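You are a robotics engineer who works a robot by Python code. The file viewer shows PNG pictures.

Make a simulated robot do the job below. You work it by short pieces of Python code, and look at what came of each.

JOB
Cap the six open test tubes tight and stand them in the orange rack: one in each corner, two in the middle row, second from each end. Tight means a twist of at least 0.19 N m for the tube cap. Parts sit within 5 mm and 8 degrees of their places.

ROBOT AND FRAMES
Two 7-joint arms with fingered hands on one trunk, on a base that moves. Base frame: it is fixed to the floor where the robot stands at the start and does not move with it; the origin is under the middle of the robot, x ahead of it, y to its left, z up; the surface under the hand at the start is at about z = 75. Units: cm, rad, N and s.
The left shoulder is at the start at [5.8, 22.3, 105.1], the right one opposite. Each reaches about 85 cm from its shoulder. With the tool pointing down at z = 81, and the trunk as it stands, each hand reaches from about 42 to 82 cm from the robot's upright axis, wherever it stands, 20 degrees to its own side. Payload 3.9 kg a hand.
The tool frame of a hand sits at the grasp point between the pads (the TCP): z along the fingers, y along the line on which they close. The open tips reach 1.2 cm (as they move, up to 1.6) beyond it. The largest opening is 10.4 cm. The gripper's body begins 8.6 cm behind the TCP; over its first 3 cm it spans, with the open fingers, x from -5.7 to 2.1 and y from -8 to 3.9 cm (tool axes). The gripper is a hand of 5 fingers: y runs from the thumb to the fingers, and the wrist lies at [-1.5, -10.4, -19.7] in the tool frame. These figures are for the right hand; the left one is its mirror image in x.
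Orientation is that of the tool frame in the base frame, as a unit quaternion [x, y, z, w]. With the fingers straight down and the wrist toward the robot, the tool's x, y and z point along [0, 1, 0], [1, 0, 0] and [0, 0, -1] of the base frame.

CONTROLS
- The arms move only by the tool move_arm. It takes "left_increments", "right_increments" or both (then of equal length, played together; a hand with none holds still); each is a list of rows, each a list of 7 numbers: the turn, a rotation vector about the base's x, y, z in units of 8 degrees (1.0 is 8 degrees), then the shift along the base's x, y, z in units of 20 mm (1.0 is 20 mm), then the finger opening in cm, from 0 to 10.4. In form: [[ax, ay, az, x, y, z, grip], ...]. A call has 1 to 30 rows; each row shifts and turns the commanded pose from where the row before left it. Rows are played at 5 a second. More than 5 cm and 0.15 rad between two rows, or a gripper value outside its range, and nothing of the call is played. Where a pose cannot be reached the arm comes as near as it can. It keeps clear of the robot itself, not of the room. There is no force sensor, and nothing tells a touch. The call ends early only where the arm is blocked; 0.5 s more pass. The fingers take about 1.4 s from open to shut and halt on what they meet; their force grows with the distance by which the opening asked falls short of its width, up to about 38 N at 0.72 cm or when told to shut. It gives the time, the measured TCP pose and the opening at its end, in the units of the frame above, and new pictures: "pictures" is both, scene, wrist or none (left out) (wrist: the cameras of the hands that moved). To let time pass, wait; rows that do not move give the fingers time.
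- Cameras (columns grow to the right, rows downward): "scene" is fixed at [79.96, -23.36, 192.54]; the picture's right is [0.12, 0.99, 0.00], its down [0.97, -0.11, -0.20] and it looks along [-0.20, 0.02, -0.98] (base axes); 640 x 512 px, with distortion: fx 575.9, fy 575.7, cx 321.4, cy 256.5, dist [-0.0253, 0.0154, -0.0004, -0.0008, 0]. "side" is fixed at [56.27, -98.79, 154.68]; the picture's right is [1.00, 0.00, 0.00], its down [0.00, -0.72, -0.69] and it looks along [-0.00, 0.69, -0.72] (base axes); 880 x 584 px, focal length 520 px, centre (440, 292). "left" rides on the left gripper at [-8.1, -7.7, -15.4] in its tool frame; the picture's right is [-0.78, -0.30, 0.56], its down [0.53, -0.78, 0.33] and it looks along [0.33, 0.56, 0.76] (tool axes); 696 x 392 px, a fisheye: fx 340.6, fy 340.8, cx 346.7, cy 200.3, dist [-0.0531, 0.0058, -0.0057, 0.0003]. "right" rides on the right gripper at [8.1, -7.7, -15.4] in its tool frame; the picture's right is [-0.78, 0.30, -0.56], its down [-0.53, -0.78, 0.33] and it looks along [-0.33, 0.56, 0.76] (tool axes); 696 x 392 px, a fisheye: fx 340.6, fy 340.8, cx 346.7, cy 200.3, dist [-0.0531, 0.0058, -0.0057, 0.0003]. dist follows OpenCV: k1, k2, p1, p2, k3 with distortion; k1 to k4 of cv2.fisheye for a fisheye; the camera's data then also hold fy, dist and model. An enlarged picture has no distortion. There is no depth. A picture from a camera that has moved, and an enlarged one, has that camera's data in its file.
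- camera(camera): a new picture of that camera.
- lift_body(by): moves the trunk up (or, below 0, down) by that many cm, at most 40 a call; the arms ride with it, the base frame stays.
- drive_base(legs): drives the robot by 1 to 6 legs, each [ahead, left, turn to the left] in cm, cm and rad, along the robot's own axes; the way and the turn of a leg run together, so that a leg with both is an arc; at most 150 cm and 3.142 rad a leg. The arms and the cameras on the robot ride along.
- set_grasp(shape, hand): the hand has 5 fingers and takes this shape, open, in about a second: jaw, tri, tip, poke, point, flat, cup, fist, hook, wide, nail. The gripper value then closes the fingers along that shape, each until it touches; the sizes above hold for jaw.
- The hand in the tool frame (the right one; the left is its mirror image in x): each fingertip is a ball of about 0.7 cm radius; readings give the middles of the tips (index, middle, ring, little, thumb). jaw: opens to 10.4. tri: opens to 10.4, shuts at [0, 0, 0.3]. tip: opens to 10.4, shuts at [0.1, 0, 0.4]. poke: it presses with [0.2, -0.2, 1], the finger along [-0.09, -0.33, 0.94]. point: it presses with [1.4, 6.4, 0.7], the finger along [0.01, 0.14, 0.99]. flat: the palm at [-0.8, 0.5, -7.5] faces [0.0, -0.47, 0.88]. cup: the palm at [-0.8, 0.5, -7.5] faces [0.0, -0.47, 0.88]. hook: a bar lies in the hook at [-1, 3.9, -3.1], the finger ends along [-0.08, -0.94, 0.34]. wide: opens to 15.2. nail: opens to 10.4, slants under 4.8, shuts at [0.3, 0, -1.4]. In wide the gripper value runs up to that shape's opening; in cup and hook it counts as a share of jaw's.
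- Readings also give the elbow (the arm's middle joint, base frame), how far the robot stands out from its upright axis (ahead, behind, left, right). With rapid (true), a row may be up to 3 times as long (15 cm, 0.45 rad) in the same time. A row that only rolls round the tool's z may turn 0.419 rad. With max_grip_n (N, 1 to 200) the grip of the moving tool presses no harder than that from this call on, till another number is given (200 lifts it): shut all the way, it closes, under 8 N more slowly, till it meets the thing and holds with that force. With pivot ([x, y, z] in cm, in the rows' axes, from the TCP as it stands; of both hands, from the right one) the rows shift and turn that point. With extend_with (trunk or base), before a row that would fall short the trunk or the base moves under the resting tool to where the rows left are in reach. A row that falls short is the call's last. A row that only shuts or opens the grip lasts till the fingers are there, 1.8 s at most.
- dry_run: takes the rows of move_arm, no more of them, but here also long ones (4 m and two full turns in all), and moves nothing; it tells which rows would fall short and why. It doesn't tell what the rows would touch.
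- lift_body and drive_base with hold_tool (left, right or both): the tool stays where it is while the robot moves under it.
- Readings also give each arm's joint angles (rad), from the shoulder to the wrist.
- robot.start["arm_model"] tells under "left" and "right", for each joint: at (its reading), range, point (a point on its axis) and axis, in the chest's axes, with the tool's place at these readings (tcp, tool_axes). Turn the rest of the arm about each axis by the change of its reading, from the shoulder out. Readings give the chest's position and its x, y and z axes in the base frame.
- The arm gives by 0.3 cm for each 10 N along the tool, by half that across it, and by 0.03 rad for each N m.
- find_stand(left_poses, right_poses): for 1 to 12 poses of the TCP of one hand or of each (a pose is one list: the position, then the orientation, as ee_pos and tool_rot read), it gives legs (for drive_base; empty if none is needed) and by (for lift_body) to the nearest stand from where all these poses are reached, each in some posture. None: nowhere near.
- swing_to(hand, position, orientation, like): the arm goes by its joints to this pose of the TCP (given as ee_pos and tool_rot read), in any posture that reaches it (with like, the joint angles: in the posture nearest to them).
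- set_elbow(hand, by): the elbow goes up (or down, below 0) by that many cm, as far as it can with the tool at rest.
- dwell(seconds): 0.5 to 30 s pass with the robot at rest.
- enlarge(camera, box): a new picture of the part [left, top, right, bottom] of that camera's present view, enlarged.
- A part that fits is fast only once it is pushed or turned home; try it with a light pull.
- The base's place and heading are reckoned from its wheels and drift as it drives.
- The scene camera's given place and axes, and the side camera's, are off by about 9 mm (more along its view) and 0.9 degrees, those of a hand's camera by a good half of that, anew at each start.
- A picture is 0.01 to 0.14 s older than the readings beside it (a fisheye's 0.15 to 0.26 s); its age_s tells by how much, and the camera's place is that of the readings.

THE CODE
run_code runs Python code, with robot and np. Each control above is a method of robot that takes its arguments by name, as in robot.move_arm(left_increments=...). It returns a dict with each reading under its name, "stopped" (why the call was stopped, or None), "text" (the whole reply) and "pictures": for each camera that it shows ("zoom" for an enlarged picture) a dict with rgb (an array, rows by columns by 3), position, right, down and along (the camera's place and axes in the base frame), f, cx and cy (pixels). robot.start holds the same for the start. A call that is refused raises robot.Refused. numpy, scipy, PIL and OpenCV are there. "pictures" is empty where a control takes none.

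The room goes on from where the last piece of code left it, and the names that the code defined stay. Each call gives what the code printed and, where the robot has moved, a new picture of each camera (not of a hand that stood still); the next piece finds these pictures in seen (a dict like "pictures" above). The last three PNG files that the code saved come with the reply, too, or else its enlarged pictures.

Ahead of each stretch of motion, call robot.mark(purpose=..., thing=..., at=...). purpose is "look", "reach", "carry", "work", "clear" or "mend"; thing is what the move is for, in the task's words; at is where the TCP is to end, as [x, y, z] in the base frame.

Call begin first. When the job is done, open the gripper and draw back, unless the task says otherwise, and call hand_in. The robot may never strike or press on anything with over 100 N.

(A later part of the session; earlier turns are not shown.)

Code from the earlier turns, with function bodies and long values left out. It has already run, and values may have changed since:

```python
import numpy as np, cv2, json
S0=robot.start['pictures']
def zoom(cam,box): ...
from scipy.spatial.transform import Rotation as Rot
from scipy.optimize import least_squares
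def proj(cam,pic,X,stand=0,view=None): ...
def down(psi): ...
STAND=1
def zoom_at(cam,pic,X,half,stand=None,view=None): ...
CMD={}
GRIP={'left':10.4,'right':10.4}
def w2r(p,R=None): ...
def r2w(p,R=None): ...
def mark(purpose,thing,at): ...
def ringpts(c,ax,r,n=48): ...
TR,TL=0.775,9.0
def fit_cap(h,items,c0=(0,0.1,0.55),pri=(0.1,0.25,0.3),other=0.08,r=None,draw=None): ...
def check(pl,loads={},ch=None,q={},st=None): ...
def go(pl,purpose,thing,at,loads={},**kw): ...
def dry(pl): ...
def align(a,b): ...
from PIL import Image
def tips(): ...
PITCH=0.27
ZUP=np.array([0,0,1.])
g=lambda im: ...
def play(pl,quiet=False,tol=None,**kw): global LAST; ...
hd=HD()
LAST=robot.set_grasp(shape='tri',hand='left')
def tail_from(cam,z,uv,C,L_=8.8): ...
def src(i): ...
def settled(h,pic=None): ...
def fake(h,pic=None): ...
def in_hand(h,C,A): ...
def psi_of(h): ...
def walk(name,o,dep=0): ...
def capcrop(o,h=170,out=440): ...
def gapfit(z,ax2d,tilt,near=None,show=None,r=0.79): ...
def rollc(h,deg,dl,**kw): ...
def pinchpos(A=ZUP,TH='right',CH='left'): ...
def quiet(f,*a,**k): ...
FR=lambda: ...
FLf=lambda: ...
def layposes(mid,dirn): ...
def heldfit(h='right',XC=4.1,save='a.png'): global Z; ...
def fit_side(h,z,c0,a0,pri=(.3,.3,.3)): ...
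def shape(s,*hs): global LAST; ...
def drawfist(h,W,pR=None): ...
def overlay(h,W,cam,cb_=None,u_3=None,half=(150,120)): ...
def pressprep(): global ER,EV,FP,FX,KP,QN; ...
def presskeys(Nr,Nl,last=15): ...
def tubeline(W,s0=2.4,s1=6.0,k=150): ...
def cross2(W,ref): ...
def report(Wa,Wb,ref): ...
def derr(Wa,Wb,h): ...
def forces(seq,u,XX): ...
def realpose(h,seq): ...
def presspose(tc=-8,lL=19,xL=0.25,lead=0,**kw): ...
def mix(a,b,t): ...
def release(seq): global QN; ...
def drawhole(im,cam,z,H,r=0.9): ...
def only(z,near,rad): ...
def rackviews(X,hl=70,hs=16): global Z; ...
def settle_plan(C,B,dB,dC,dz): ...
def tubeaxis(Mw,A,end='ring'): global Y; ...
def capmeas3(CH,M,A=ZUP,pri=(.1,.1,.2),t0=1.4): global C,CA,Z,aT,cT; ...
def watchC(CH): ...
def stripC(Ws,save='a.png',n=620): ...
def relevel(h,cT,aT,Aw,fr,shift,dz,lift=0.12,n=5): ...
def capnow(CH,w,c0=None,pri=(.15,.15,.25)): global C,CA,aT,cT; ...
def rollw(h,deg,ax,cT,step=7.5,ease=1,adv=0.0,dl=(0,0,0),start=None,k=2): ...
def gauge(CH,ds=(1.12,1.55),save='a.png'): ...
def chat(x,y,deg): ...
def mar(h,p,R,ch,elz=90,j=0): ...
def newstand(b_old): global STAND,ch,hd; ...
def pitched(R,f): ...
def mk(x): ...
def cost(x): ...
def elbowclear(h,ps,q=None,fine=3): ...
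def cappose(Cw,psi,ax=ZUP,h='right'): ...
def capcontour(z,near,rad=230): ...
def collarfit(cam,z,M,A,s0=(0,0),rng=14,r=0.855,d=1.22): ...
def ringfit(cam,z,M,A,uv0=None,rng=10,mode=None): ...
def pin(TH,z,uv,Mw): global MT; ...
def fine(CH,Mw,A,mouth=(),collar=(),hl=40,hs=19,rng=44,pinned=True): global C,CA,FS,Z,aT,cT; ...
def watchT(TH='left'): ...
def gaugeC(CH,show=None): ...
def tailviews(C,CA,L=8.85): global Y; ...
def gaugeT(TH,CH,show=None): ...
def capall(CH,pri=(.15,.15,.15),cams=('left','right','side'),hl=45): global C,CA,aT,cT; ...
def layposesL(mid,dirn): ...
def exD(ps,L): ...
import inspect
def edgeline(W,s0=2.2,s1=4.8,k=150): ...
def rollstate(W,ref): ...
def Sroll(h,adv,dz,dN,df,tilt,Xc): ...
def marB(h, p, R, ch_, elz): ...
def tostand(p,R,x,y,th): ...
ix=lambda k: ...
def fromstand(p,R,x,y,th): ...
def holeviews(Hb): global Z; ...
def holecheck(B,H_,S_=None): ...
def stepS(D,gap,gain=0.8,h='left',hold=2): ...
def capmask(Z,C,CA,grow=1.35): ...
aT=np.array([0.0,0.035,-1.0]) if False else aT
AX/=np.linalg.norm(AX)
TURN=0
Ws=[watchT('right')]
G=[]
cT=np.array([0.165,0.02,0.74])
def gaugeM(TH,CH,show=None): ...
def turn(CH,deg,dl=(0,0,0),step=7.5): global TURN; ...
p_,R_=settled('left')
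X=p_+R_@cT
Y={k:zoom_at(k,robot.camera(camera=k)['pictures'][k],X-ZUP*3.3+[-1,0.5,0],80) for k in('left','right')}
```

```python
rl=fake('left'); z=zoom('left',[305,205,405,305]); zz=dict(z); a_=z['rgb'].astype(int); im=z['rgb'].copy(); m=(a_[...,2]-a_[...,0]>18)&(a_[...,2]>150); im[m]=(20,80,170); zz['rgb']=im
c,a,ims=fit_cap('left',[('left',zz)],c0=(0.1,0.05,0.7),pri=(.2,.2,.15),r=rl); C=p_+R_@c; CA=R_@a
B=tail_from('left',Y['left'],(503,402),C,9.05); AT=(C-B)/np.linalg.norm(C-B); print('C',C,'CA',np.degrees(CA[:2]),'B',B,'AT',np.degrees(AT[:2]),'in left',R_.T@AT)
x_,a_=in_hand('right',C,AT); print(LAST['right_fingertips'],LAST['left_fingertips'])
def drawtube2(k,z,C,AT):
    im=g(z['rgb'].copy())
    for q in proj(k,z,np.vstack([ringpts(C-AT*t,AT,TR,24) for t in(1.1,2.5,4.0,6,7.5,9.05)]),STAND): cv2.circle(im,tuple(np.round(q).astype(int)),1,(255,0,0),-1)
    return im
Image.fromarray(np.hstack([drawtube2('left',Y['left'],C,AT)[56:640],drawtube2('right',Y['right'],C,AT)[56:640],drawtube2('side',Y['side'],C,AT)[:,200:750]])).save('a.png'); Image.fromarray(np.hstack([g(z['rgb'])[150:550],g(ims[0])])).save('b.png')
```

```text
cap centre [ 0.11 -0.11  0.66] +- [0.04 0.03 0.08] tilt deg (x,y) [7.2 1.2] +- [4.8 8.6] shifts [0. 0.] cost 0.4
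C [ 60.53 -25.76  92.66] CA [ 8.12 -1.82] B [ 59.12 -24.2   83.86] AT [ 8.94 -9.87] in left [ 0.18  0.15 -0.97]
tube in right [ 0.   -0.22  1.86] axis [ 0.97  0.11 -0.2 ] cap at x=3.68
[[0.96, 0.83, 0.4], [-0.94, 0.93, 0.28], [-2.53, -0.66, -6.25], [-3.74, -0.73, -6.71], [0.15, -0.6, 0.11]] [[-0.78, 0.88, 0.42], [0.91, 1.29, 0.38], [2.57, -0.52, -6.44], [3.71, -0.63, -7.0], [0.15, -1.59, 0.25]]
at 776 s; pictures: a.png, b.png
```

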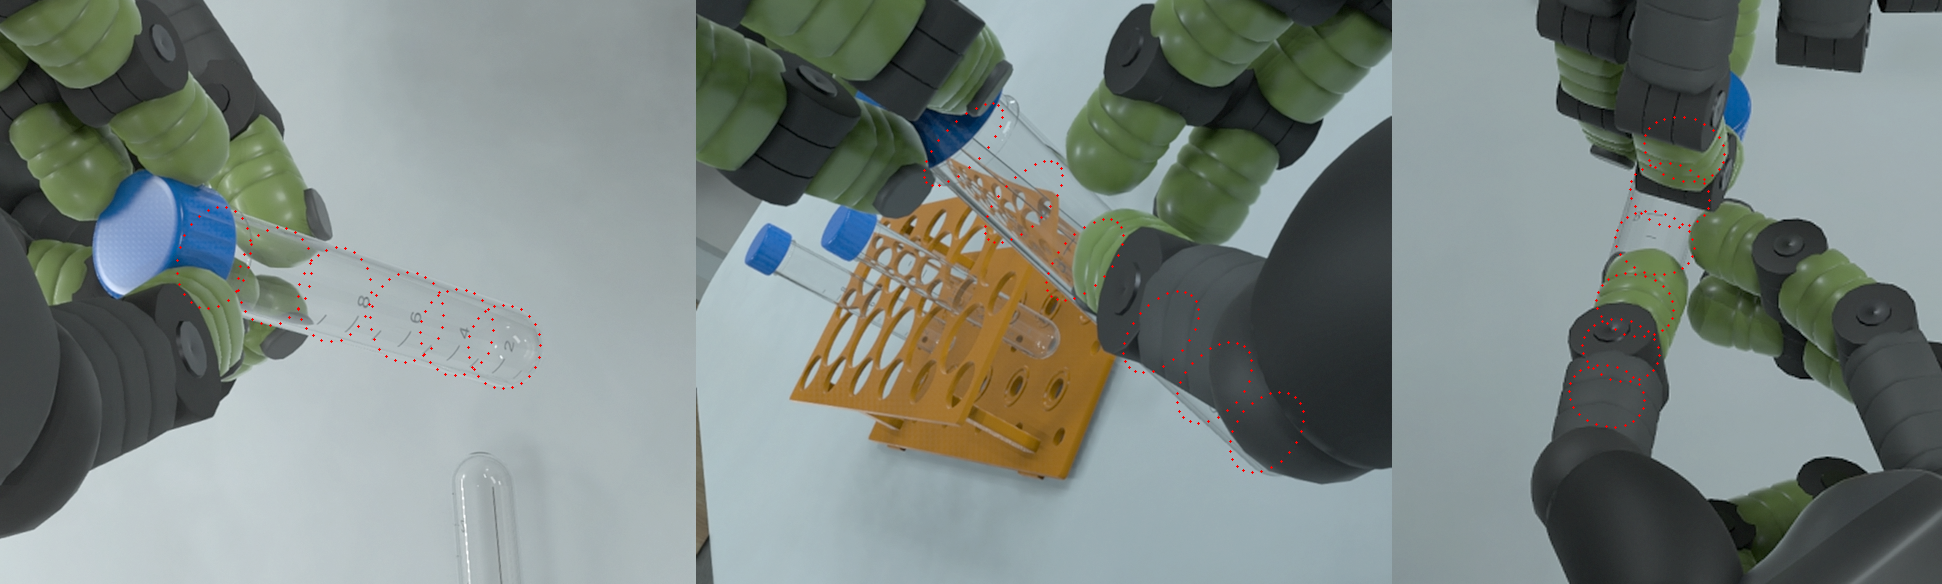

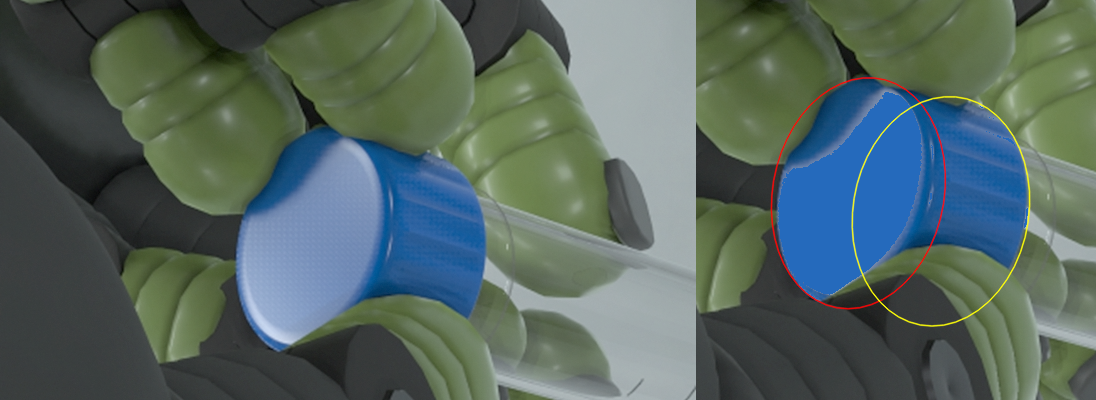

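```python
pr_,Rr_=settled('right'); Ct=pr_+Rr_@np.array([3.68,-0.08,0.33]); dC=Ct-C; Q=align(AT,Rr_[:,0]); print(dC,np.degrees(Rot.from_matrix(Q).as_rotvec()))
p,R=CMD['left']; Cc_=p+R@c; rv=Rot.from_matrix(Q).as_rotvec(); L_=[(p,R,0.0),(p,R,0.0),(p,R,0.0)]
for t in(0.15,0.45,0.8,1.0):
    Qt=Rot.from_rotvec(rv*t).as_matrix(); L_.append((Cc_+dC*t+Qt@(p-Cc_),Qt@R,0.0))
pr0,Rr0=CMD['right']; pl={'left':L_,'right':[(pr0,Rr0,0.0)]+[(pr0,Rr0,3.0)]*(len(L_)-1)}
Bs=check(pl); go(pl,'mend','test tube',L_[-1][0]); tips()
def hangmeas(c0,uvB=None,L=9.05,show=True):
    global C,CA,cT,aT,Y,p_,R_
    rl=fake('left'); p_,R_=settled('left'); X=p_+R_@c0
    Y={k:zoom_at(k,robot.camera(camera=k)['pictures'][k],X-ZUP*3.3,80) for k in('left','right')}; Y['side']=zoom_at('side',S0['side'],X-ZUP*4.4,30)
    z=zoom('left',[305,205,405,305]); zz=dict(z); a_=z['rgb'].astype(int); im=z['rgb'].copy(); m=(a_[...,2]-a_[...,0]>18)&(a_[...,2]>150); im[m]=(20,80,170); zz['rgb']=im
    cT,aT,ims=fit_cap('left',[('left',only(zz,(355,380),175))],c0=c0,pri=(.15,.15,.12),r=rl); C=p_+R_@cT; CA=R_@aT
    Image.fromarray(np.hstack([g(z['rgb'])[150:550],g(ims[0])])).save('b.png')
    Image.fromarray(np.hstack([drawtube2('left',Y['left'],C,ZUP)[56:640],drawtube2('right',Y['right'],C,ZUP)[56:640],drawtube2('side',Y['side'],C,ZUP)[:,200:750]])).save('a.png')
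hangmeas(c)
```

```text
[-0.11 -0.8   0.  ] [-10.02  -9.01   0.01]
left: arm-table 31.7 hand-table 16.9 rack 22.8(row 6) joint margin 0.74(j5) maxdq 0.08 ikerr 0.000 end q [ 1.64  0.63 -1.68  1.76  2.01 -0.75 -0.9 ] elbow [ 52.  15. 115.]
right: arm-table 8.0 hand-table 6.9 rack 25.1(row 1) joint margin 0.47(j5) maxdq 0.00 ikerr 0.000 end q [ 0.58  0.57 -0.84  1.52  2.39 -0.67 -0.09] elbow [ 27. -61.  91.]
left-right clearance [1.9 2.2 2.2 2.1 2.  2.  1.9]
rows 6 | every row is in reach
left t=779.0 pos [ 60.12 -26.52  93.33] err [0.14 0.13 0.08] rot err [-0.  0. -0.] grip 1.13
right t=779.0 pos [ 60.38 -26.53  88.99] err [-0.03  0.13 -0.01] rot err [-0. -0. -0.] grip 2.82
left w 1.13 [[-0.78, 0.88, 0.42], [0.91, 1.29, 0.38], [-0.02, -1.61, 0.25]]
right w 2.82 [[0.97, 2.17, 0.42], [-0.9, 2.25, 0.37], [0.0, -2.24, 0.27]]
cap centre [ 0.12 -0.15  0.54] +- [0.04 0.03 0.08] tilt deg (x,y) [5.1 2.6] +- [2.5 5.6] shifts [-0. -0.] cost 2.2
at 781 s; pictures: scene, right, left, side, b.png, a.png
```

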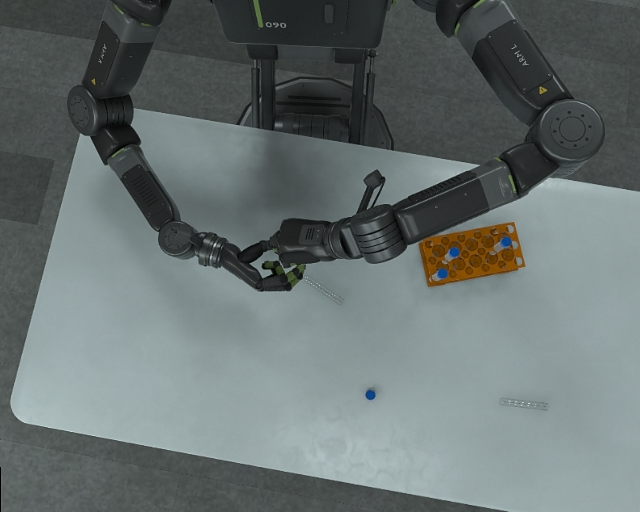

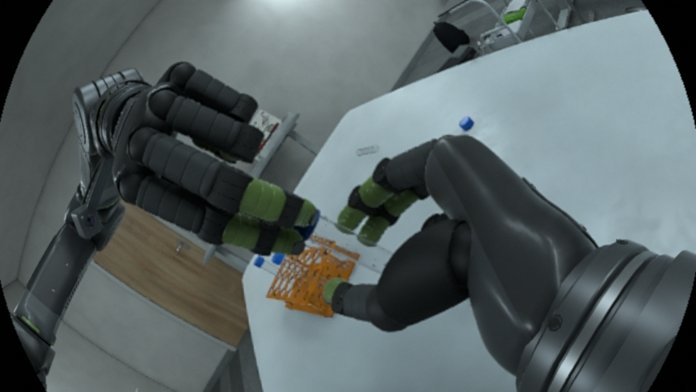

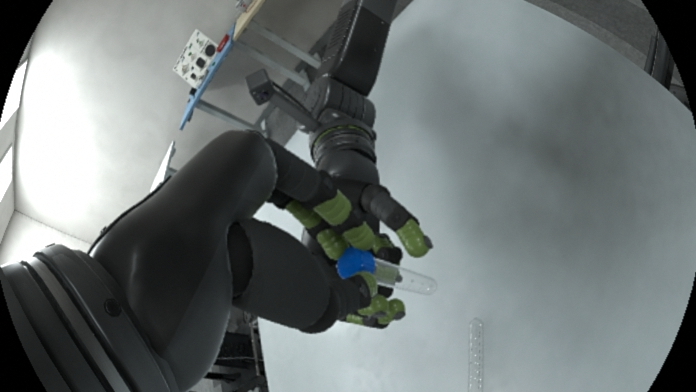

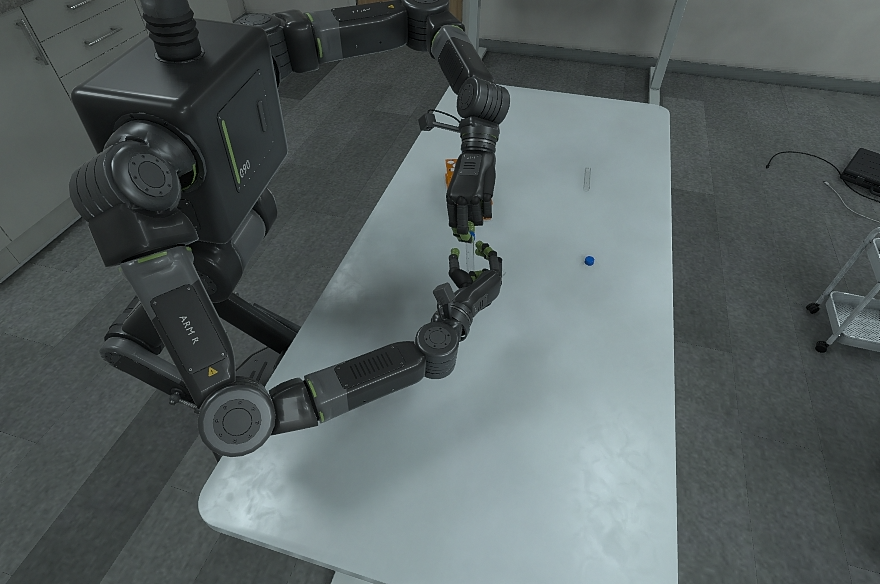

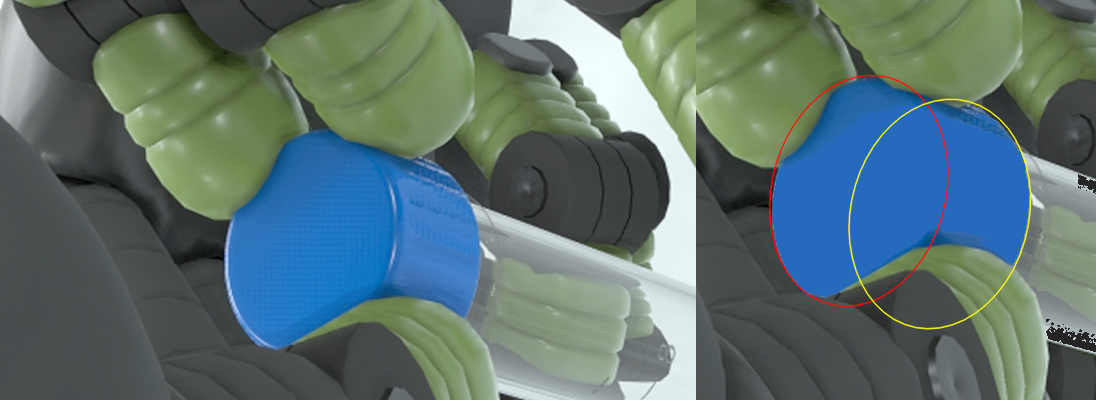

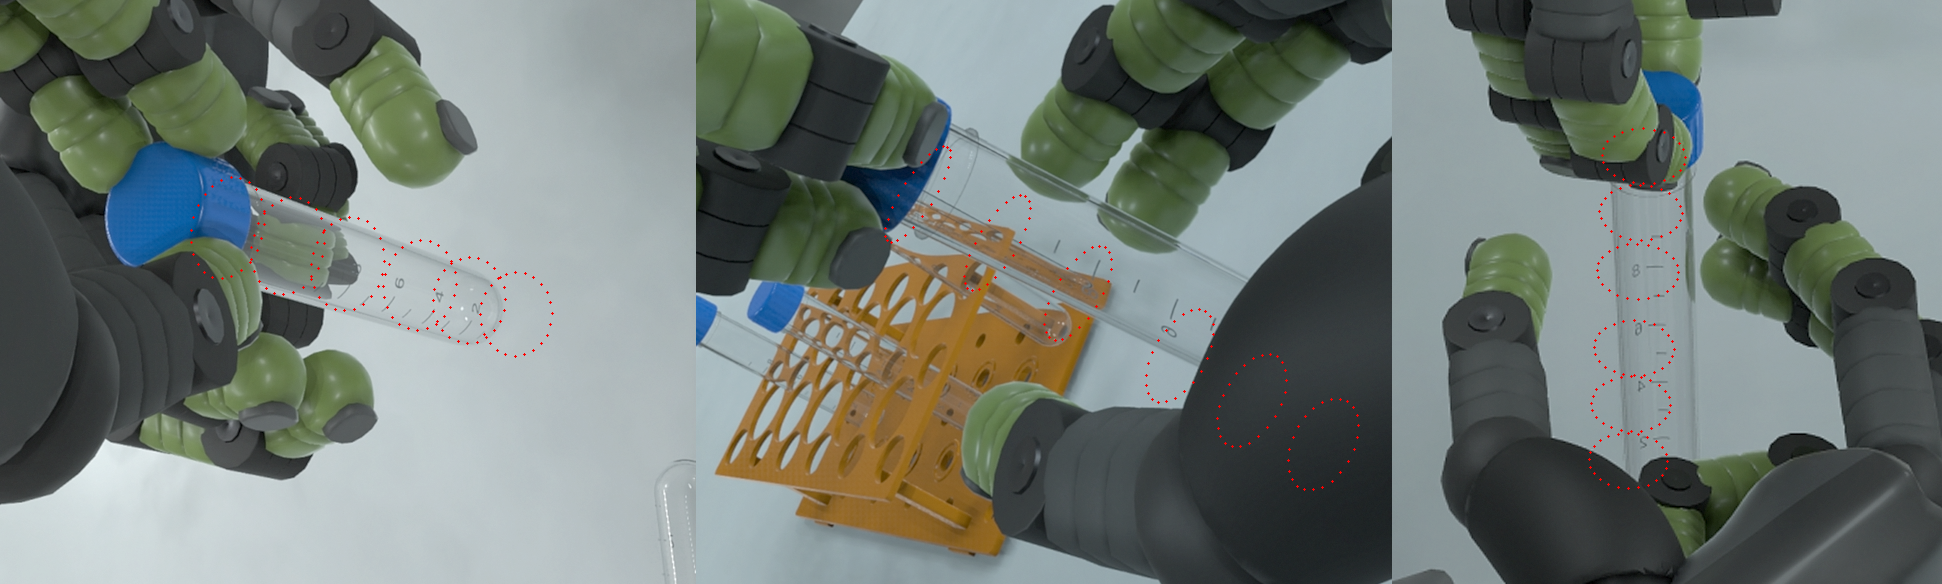

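```python
def axfit(pts,lines,C0,A0=ZUP,pc=(.15,.15,.15),shift=0.1):
    cams=sorted({p[0] for p in pts+lines})
    def un_(x): a=np.array([x[3],x[4],1.0]); return x[:3],a/np.linalg.norm(a)
    def f(x):
        c,a=un_(x); o=list((c-C0)/pc)
        S={k:x[5+2*i:7+2*i] for i,k in enumerate(cams)}
        for k in cams: o+=list(S[k]/(shift*50 if k!='left' else 0.5))
        for k,uv,t in pts: o+=list((proj(k,Y[k],c-a*t,STAND)[0]+S[k]-uv)/2.0)
        for k,uv in lines:
            u=proj(k,Y[k],np.array([c,c-a*8]),STAND)+S[k]; d=u[1]-u[0]; n=np.array([-d[1],d[0]])/np.linalg.norm(d); o.append((np.array(uv)-u[0])@n/2.0)
        return np.array(o)
    s=least_squares(f,np.r_[C0,A0[:2],np.zeros(2*len(cams))]); c,a=un_(s.x); print('cap',c,'axis',np.degrees(a[:2]).round(1),'shifts',s.x[5:].round(1),'resid',s.fun.round(1)); return c,a,{k:s.x[5+2*i:7+2*i] for i,k in enumerate(cams)}
L0=lambda u,v:np.array([u,v+56.]); R0_=lambda u,v:np.array([u-696,v+56.]); S0_=lambda u,v:np.array([u-1392+200.,v])
Cf,AT,SH=axfit([('left',L0(467,304),9.05),('right',R0_(945,183),1.05),('side',S0_(1651,169),1.05)],[('side',S0_(1653.5,270)),('side',S0_(1662,450)),('right',R0_(1222,322)),('left',L0(178,203))],C)
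x_,a_=in_hand('right',Cf,AT)
def drawtube3(C,AT,SH):
    ims=[]
    for k in('left','right','side'):
        im=g(Y[k]['rgb'].copy())
        for q in proj(k,Y[k],np.vstack([ringpts(C-AT*t,AT,TR,24) for t in(1.05,2.5,4.0,6,7.5,9.05)]),STAND)+SH[k]: cv2.circle(im,tuple(np.round(q).astype(int)),1,(255,0,0),-1)
        ims.append(im[56:640] if k!='side' else im[:,200:750])
    Image.fromarray(np.hstack(ims)).save('a.png')
drawtube3(Cf,AT,SH); print(R_.T@AT)
```

```text
cap [ 60.58 -26.75  92.63] axis [-4.   4.5] shifts [ 0.1 -0.1  7.5 -6.1  1.2 -3.4] resid [ 0.1 -1.9 -1.1  0.1 -0.2  1.5 -1.2  0.2 -0.7 -0.3  0.1 -0.5  0.2 -0.4  0.3  0.4 -0.1 -0.3 -0.6]
tube in right [ 0.    0.21 -0.25] axis [ 0.99 -0.05  0.09] cap at x=3.63
[ 0.09  0.09 -0.99]
at 781 s; pictures: a.png
```

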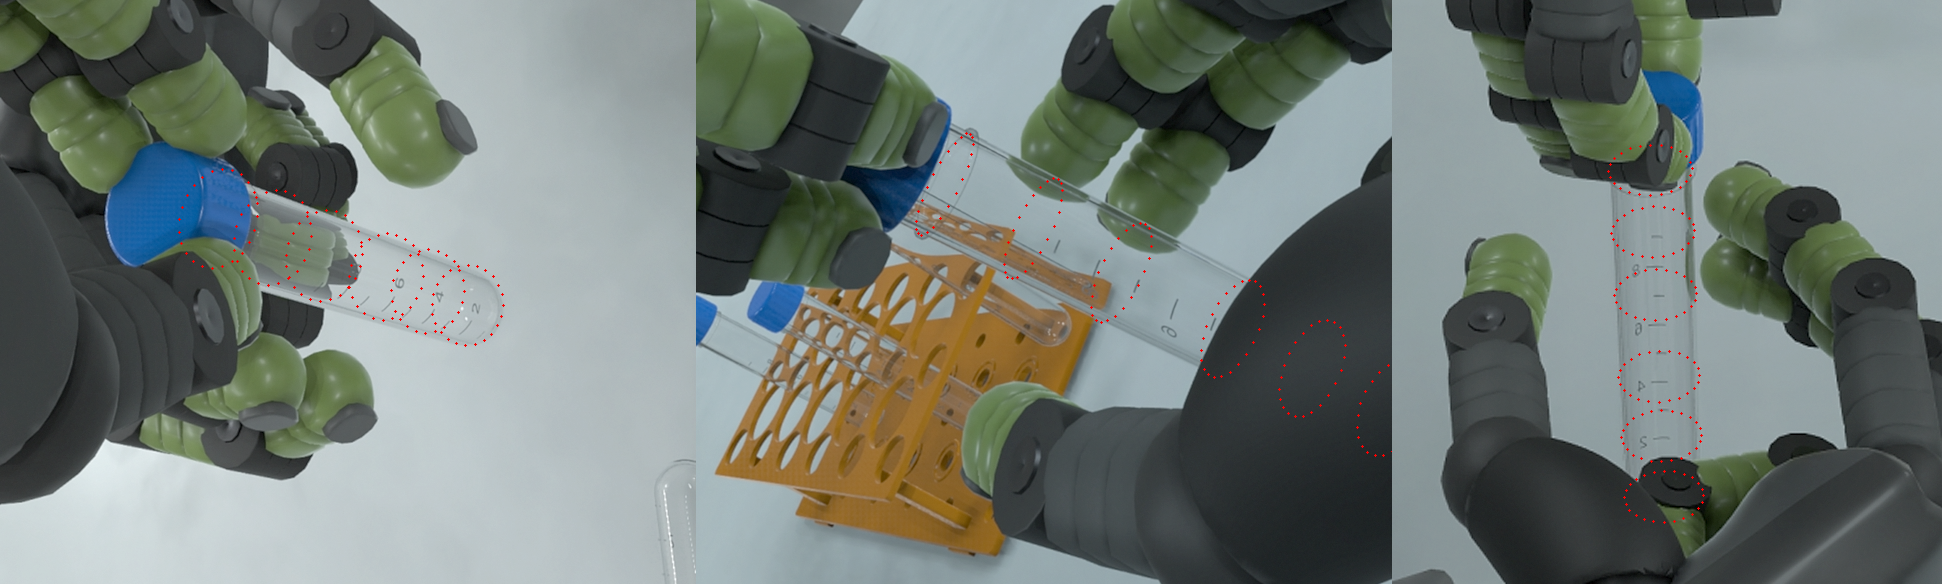

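```python
def hangto(Cf,AT,target,Aw,extra=(0,0,0),ts=(0.3,0.7,1.0,1.0)):
    pr_,Rr_=settled('right'); p_,R_=settled('left'); Ct=pr_+Rr_@np.array(target,float); dC=Ct-Cf+Rr_@np.array(extra,float); rv=Rot.from_matrix(align(AT,Aw)).as_rotvec()
    p,R=CMD['left']; Cc_=p+R@(R_.T@(Cf-p_)); L_=[(p,R,GRIP['left'])]; print('shift',dC,'turn',np.degrees(rv))
    for t in ts:
        Qt=Rot.from_rotvec(rv*t).as_matrix(); L_.append((Cc_+dC*t+Qt@(p-Cc_),Qt@R,GRIP['left']))
    return L_
L_=hangto(Cf,AT,(3.75,0.0,0.3),settled('right')[1][:,0],extra=(0,-0.08,0)); mark('mend','test tube',L_[-1][0]); play({'left':L_}); tips(); hangmeas(np.array([0.12,-0.1,0.62]))
```

```text
shift [-0.16  0.19  0.12] turn [ 4.41  4.   -0.  ]
left t=781.9 pos [ 59.94 -26.48  93.53] err [0.07 0.03 0.12] rot err [-0.  0. -0.] grip 1.01
left w 1.01 [[-0.85, 0.95, 0.45], [0.91, 1.29, 0.38], [-0.07, -1.64, 0.32]]
right w 2.82 [[0.97, 2.17, 0.42], [-0.9, 2.25, 0.37], [0.0, -2.24, 0.27]]
cap centre [ 0.08 -0.13  0.57] +- [0.04 0.03 0.07] tilt deg (x,y) [ 4.1 -0.2] +- [3.9 7.3] shifts [ 0. -0.] cost 1.3
at 782 s; pictures: scene, left, side, b.png, a.png
```

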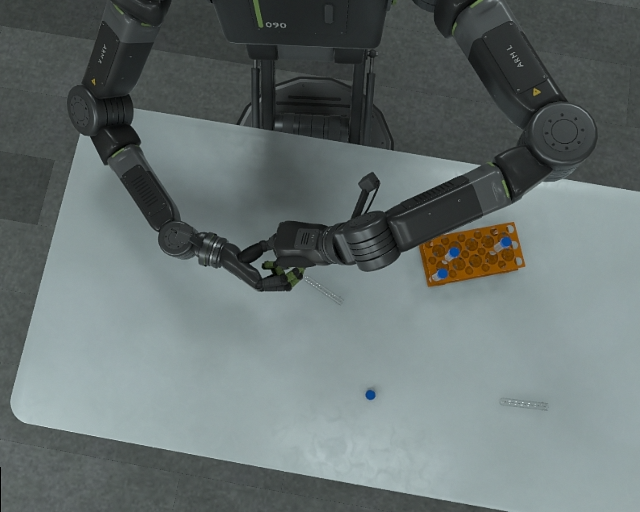

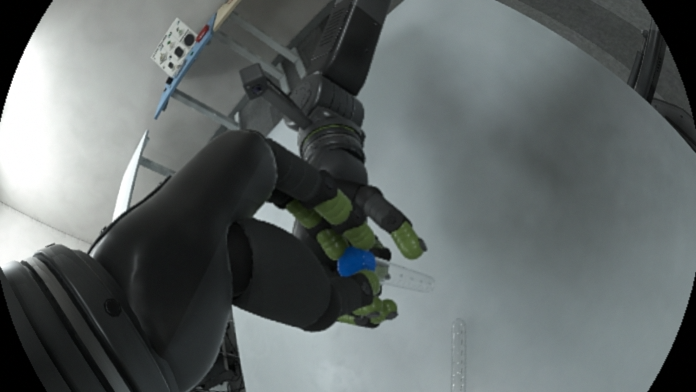

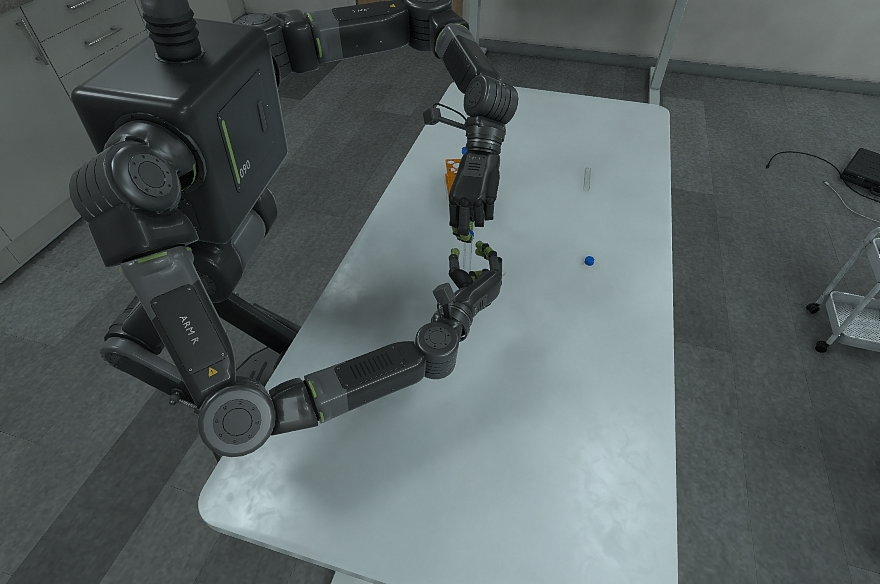

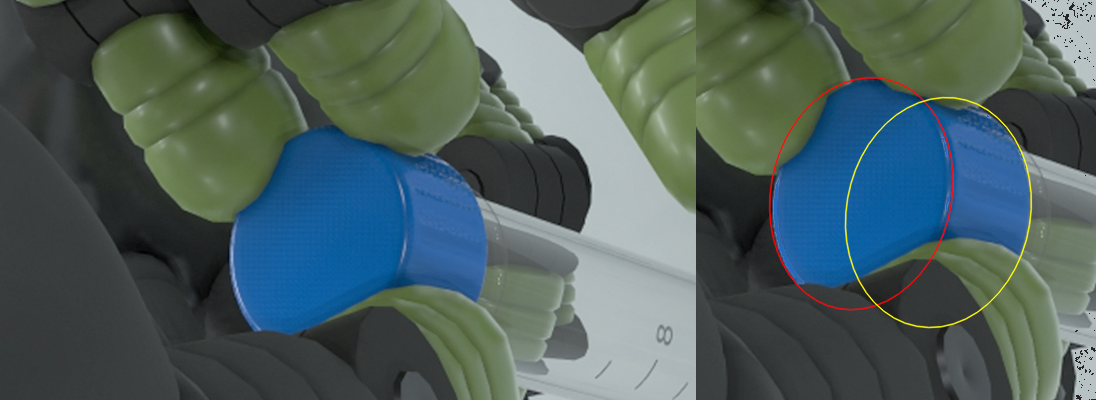

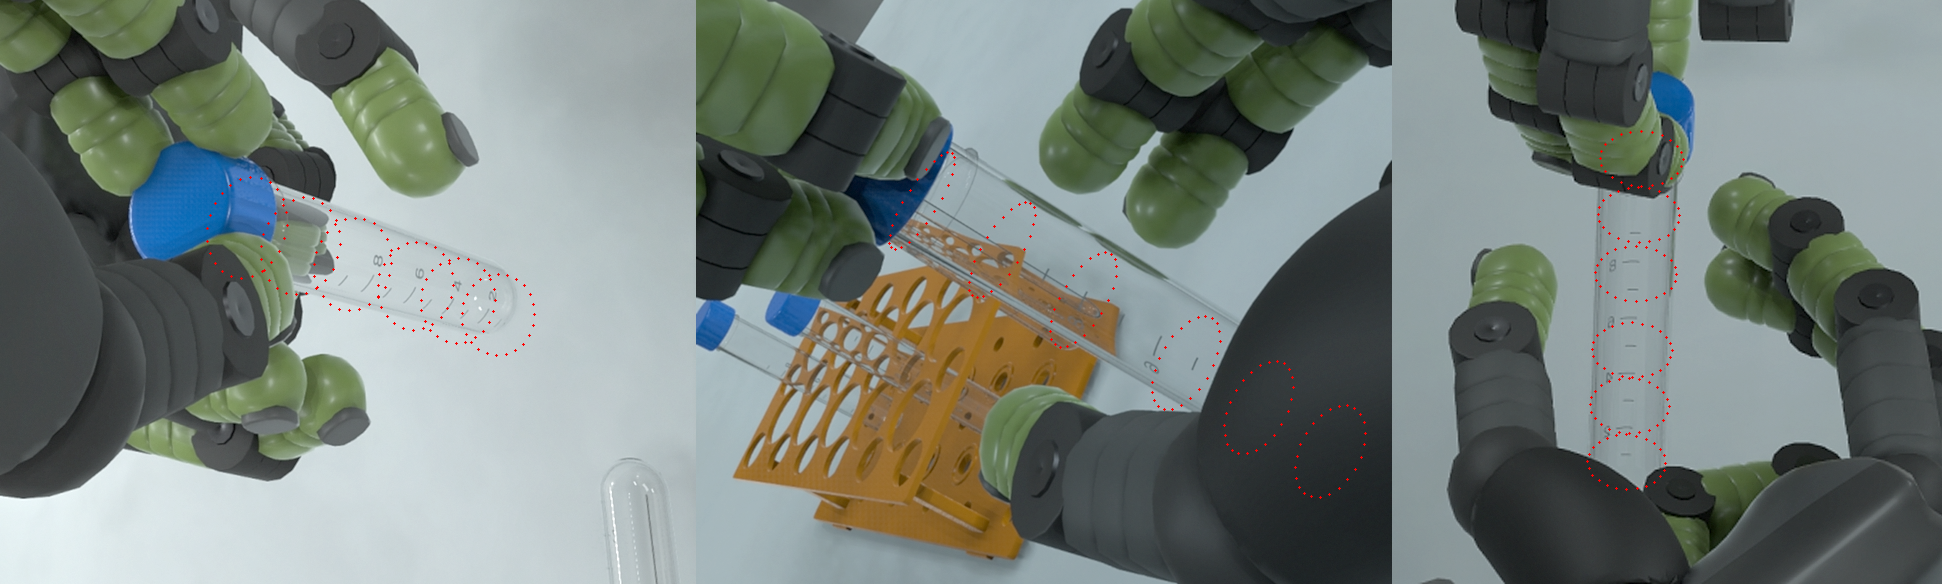

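```python
Cf,AT,SH=axfit([('left',L0(478,298),9.05),('right',R0_(943,199),1.05),('side',S0_(1641,166),1.05)],[('side',S0_(1636,270)),('side',S0_(1629,450)),('right',R0_(1200,352)),('left',L0(200,203))],C)
x_,a_=in_hand('right',Cf,AT); p,R=CMD['right']; e=np.clip(np.array([0,x_[1]+0.05,x_[2]-0.3]),-0.3,0.3); q=p+R@e
mark('mend','test tube',q); play({'right':[(p,R,GRIP['right']),(q,R,2.2),(q,R,0.0)]},max_grip_n=8); tips()
hangmeas(np.array([0.1,-0.1,0.62]))
```

```text
cap [ 60.44 -26.65  92.81] axis [-0.4  2.2] shifts [-0.  -0.   7.4 -1.  -2.7 -4.6] resid [ 0.1 -1.5 -0.9 -0.  -0.1  1.5 -0.2 -0.5 -0.9  0.3 -0.3 -0.6  0.1 -0.4  0.3  0.2  0.4  0.  -0.5]
tube in right [ 0.   -0.09  0.06] axis [1.   0.   0.04] cap at x=3.80
right t=783.6 pos [ 60.43 -26.95  88.81] err [ 0.   -0.04 -0.19] rot err [-0. -0. -0.] grip 1.10
left w 1.09 [[-0.85, 0.95, 0.45], [0.91, 1.29, 0.38], [0.01, -1.51, 0.3]]
right w 1.10 [[0.82, 1.23, 0.42], [-0.94, 1.28, 0.39], [-0.01, -1.38, 0.26]]
cap centre [ 0.09 -0.12  0.53] +- [0.03 0.03 0.07] tilt deg (x,y) [3.3 1. ] +- [3.1 6.8] shifts [-0. -0.] cost 0.8
at 784 s; pictures: scene, right, side, b.png, a.png
```

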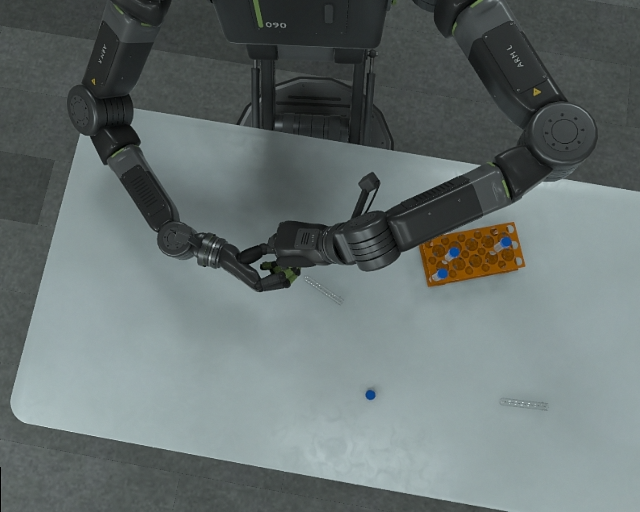

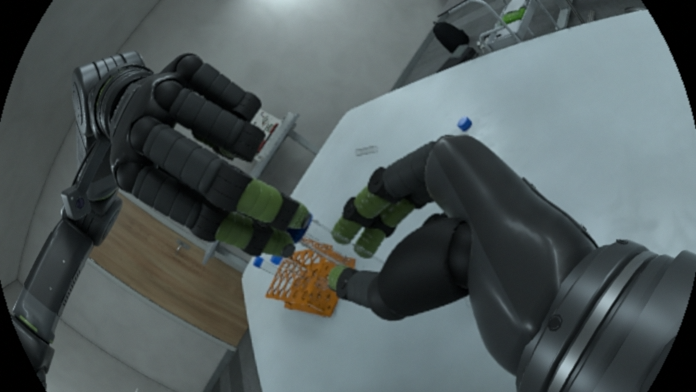

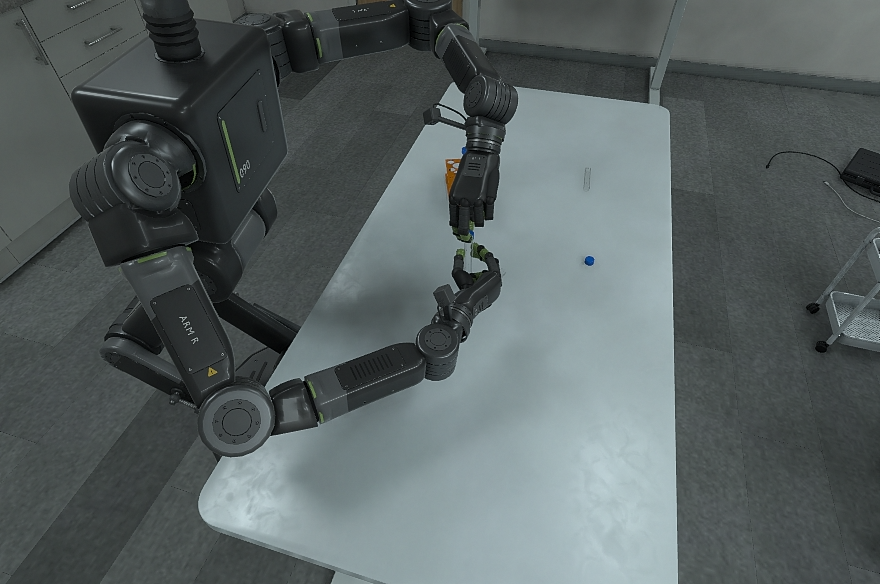

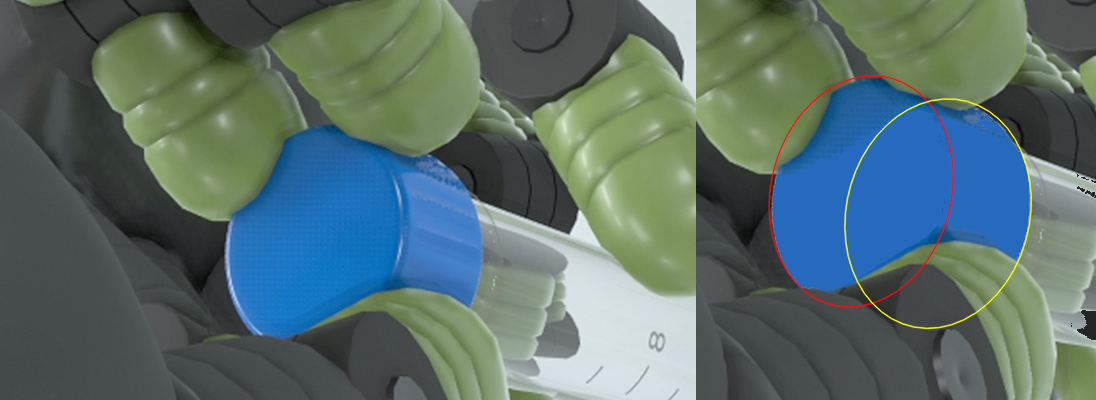

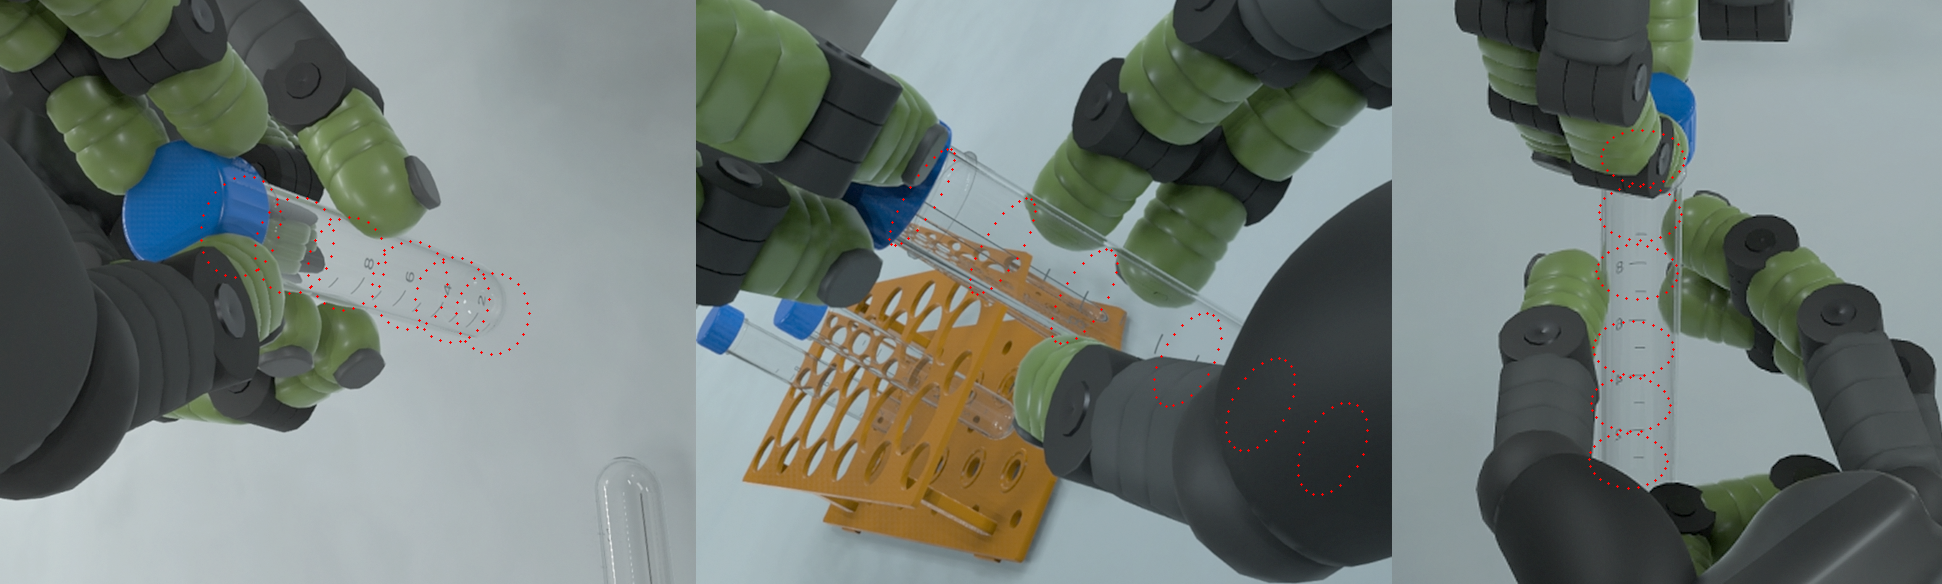

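```python
Cf,AT,SH=axfit([('left',L0(468,299),9.05),('right',R0_(942,202),1.05),('side',S0_(1645,168),1.05)],[('side',S0_(1642,270)),('side',S0_(1636,450)),('right',R0_(1200,350)),('left',L0(194,203))],C); x_,a_=in_hand('right',Cf,AT)
def windL(Cw,Aw,psi1,ct0,ct1,e0,e1,gopen=3.7,step=11):
    p,R=CMD['left']; psi0=psi_of('left'); psi0-=360*(psi0>psi1); Cr=w2r(Cw); Qa=align(ZUP,Aw); out=[(p,R,GRIP['left']),(p,R,gopen),(p,R,gopen)]
    n=int(np.ceil(abs(psi1-psi0)/step))+2; v=np.minimum(np.minimum(np.arange(1,n+1),np.arange(n,0,-1))/3,1); s=np.cumsum(v)/v.sum(); R0=Qa@down(hd+psi0); dv=Rot.from_matrix(R@R0.T).as_rotvec(); dp=p-(Cr-e0-R0@ct0)
    for i,t in enumerate(s):
        k=max(0,1-(i+1)/4); Rt=Rot.from_rotvec(dv*k).as_matrix()@Qa@down(hd+psi0+(psi1-psi0)*t); out.append((Cr-(e0+(e1-e0)*t)-Rt@(ct0+(ct1-ct0)*t)+dp*k,Rt,gopen if t<0.8 else 3.1))
    return out
L_=windL(Cf,AT*0.5+ZUP*0.5,12,np.array([0,0.1,0.6]),np.array([0,0.1,0.3]),np.array([0,0.1,0.08]),np.array([0.03,0.07,0.25])); Bs=check({'left':L_}); d_=dry({'left':L_})
```

```text
cap [ 60.46 -26.62  92.81] axis [-1.1  2.8] shifts [-0.  -0.   4.8  3.6 -0.3 -2.4] resid [ 0.  -1.3 -1.2 -0.1 -0.   1.   0.7 -0.1 -0.5  0.5 -0.4 -0.4 -0.2 -0.6  0.2 -0.2  0.8  0.1 -0.5]
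tube in right [ 0.   -0.03  0.1 ] axis [ 1.   -0.01  0.05] cap at x=3.96
left: arm-table 32.6 hand-table 16.7 rack 23.7(row 0) joint margin 0.47(j4) maxdq 0.41 ikerr 0.000 end q [ 1.92  0.25 -1.93  1.97  1.09 -1.43  2.02] elbow [ 54.   3. 123.]
left-right clearance [1.9 2.2 2.2 2.2 2.3 2.2 1.7 1.4 1.2 1.1 1.  1.  1.1 1.  0.9 0.9]
rows 15 | every row is in reach
at 784 s; pictures: scene, side
```

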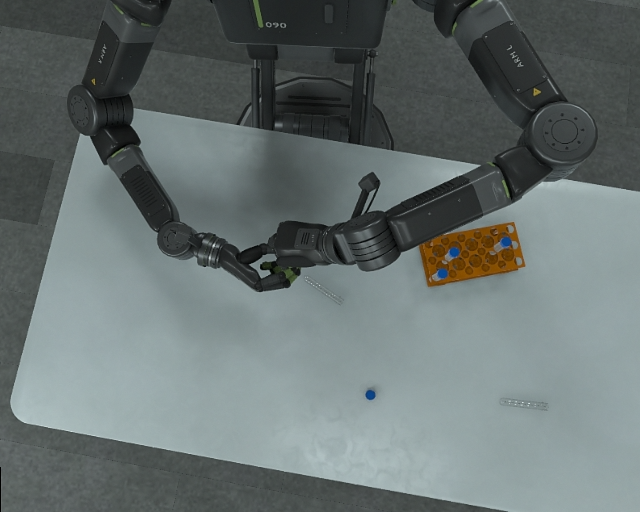

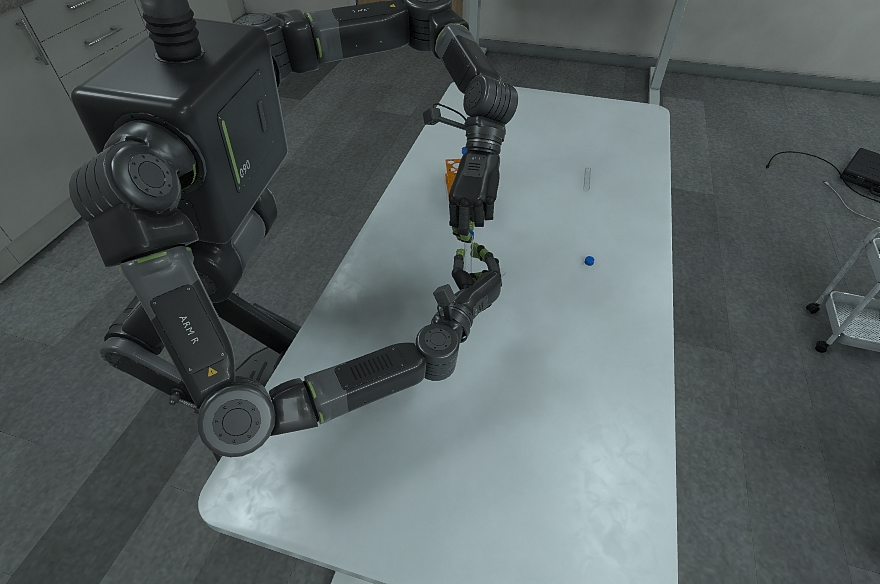

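```python
L_=windL(Cf,AT*0.5+ZUP*0.5,12,np.array([0,0.1,0.6]),np.array([0,0.1,0.35]),np.array([0,0.1,0.08]),np.array([0.03,0.07,0.25]),step=9)
go({'left':L_},'mend','tube cap',L_[-1][0]); tips()
cT=np.array([0,0.1,0.35]); aT=np.array([0,0,-1.]); capall('left',pri=(.25,.25,.25)); tailviews(C,CA); x_,a_=in_hand('right',C,CA); sh=[]; gaugeT('right','left',sh)
```

```text
rows 17 | every row is in reach
left t=788.4 pos [ 60.22 -26.52  93.03] err [0.14 0.07 0.12] rot err [ 0. -0. -0.] grip 3.16
left w 3.16 [[-0.86, 2.26, 0.34], [0.88, 2.31, 0.27], [-0.01, -2.23, 0.3]]
right w 0.99 [[0.82, 1.23, 0.42], [-0.81, 1.21, 0.4], [0.09, -1.34, 0.29]]
cap centre [-0.37  0.24  0.28] +- [0.01 0.01 0.01] tilt deg (x,y) [ 1.8 -0.9] +- [0.1 0.1] shifts [ 0.   -0.   -0.03  0.08 -0.19 -0.08] cost 86.6
[ 60.56 -26.84  92.84] [-1.49  2.86]
left [ 0.3 -0.2] right [-1.6  5.1] side [-10.9  -4.4] tube in right [ 0.   0.  -0.1] axis [ 1.   -0.01  0.06] cap at x=3.91
collar line 1.060 below cap centre; tilt 12 cost 16 score 369
at 788 s; pictures: scene, left, side, b.png, a.png
```

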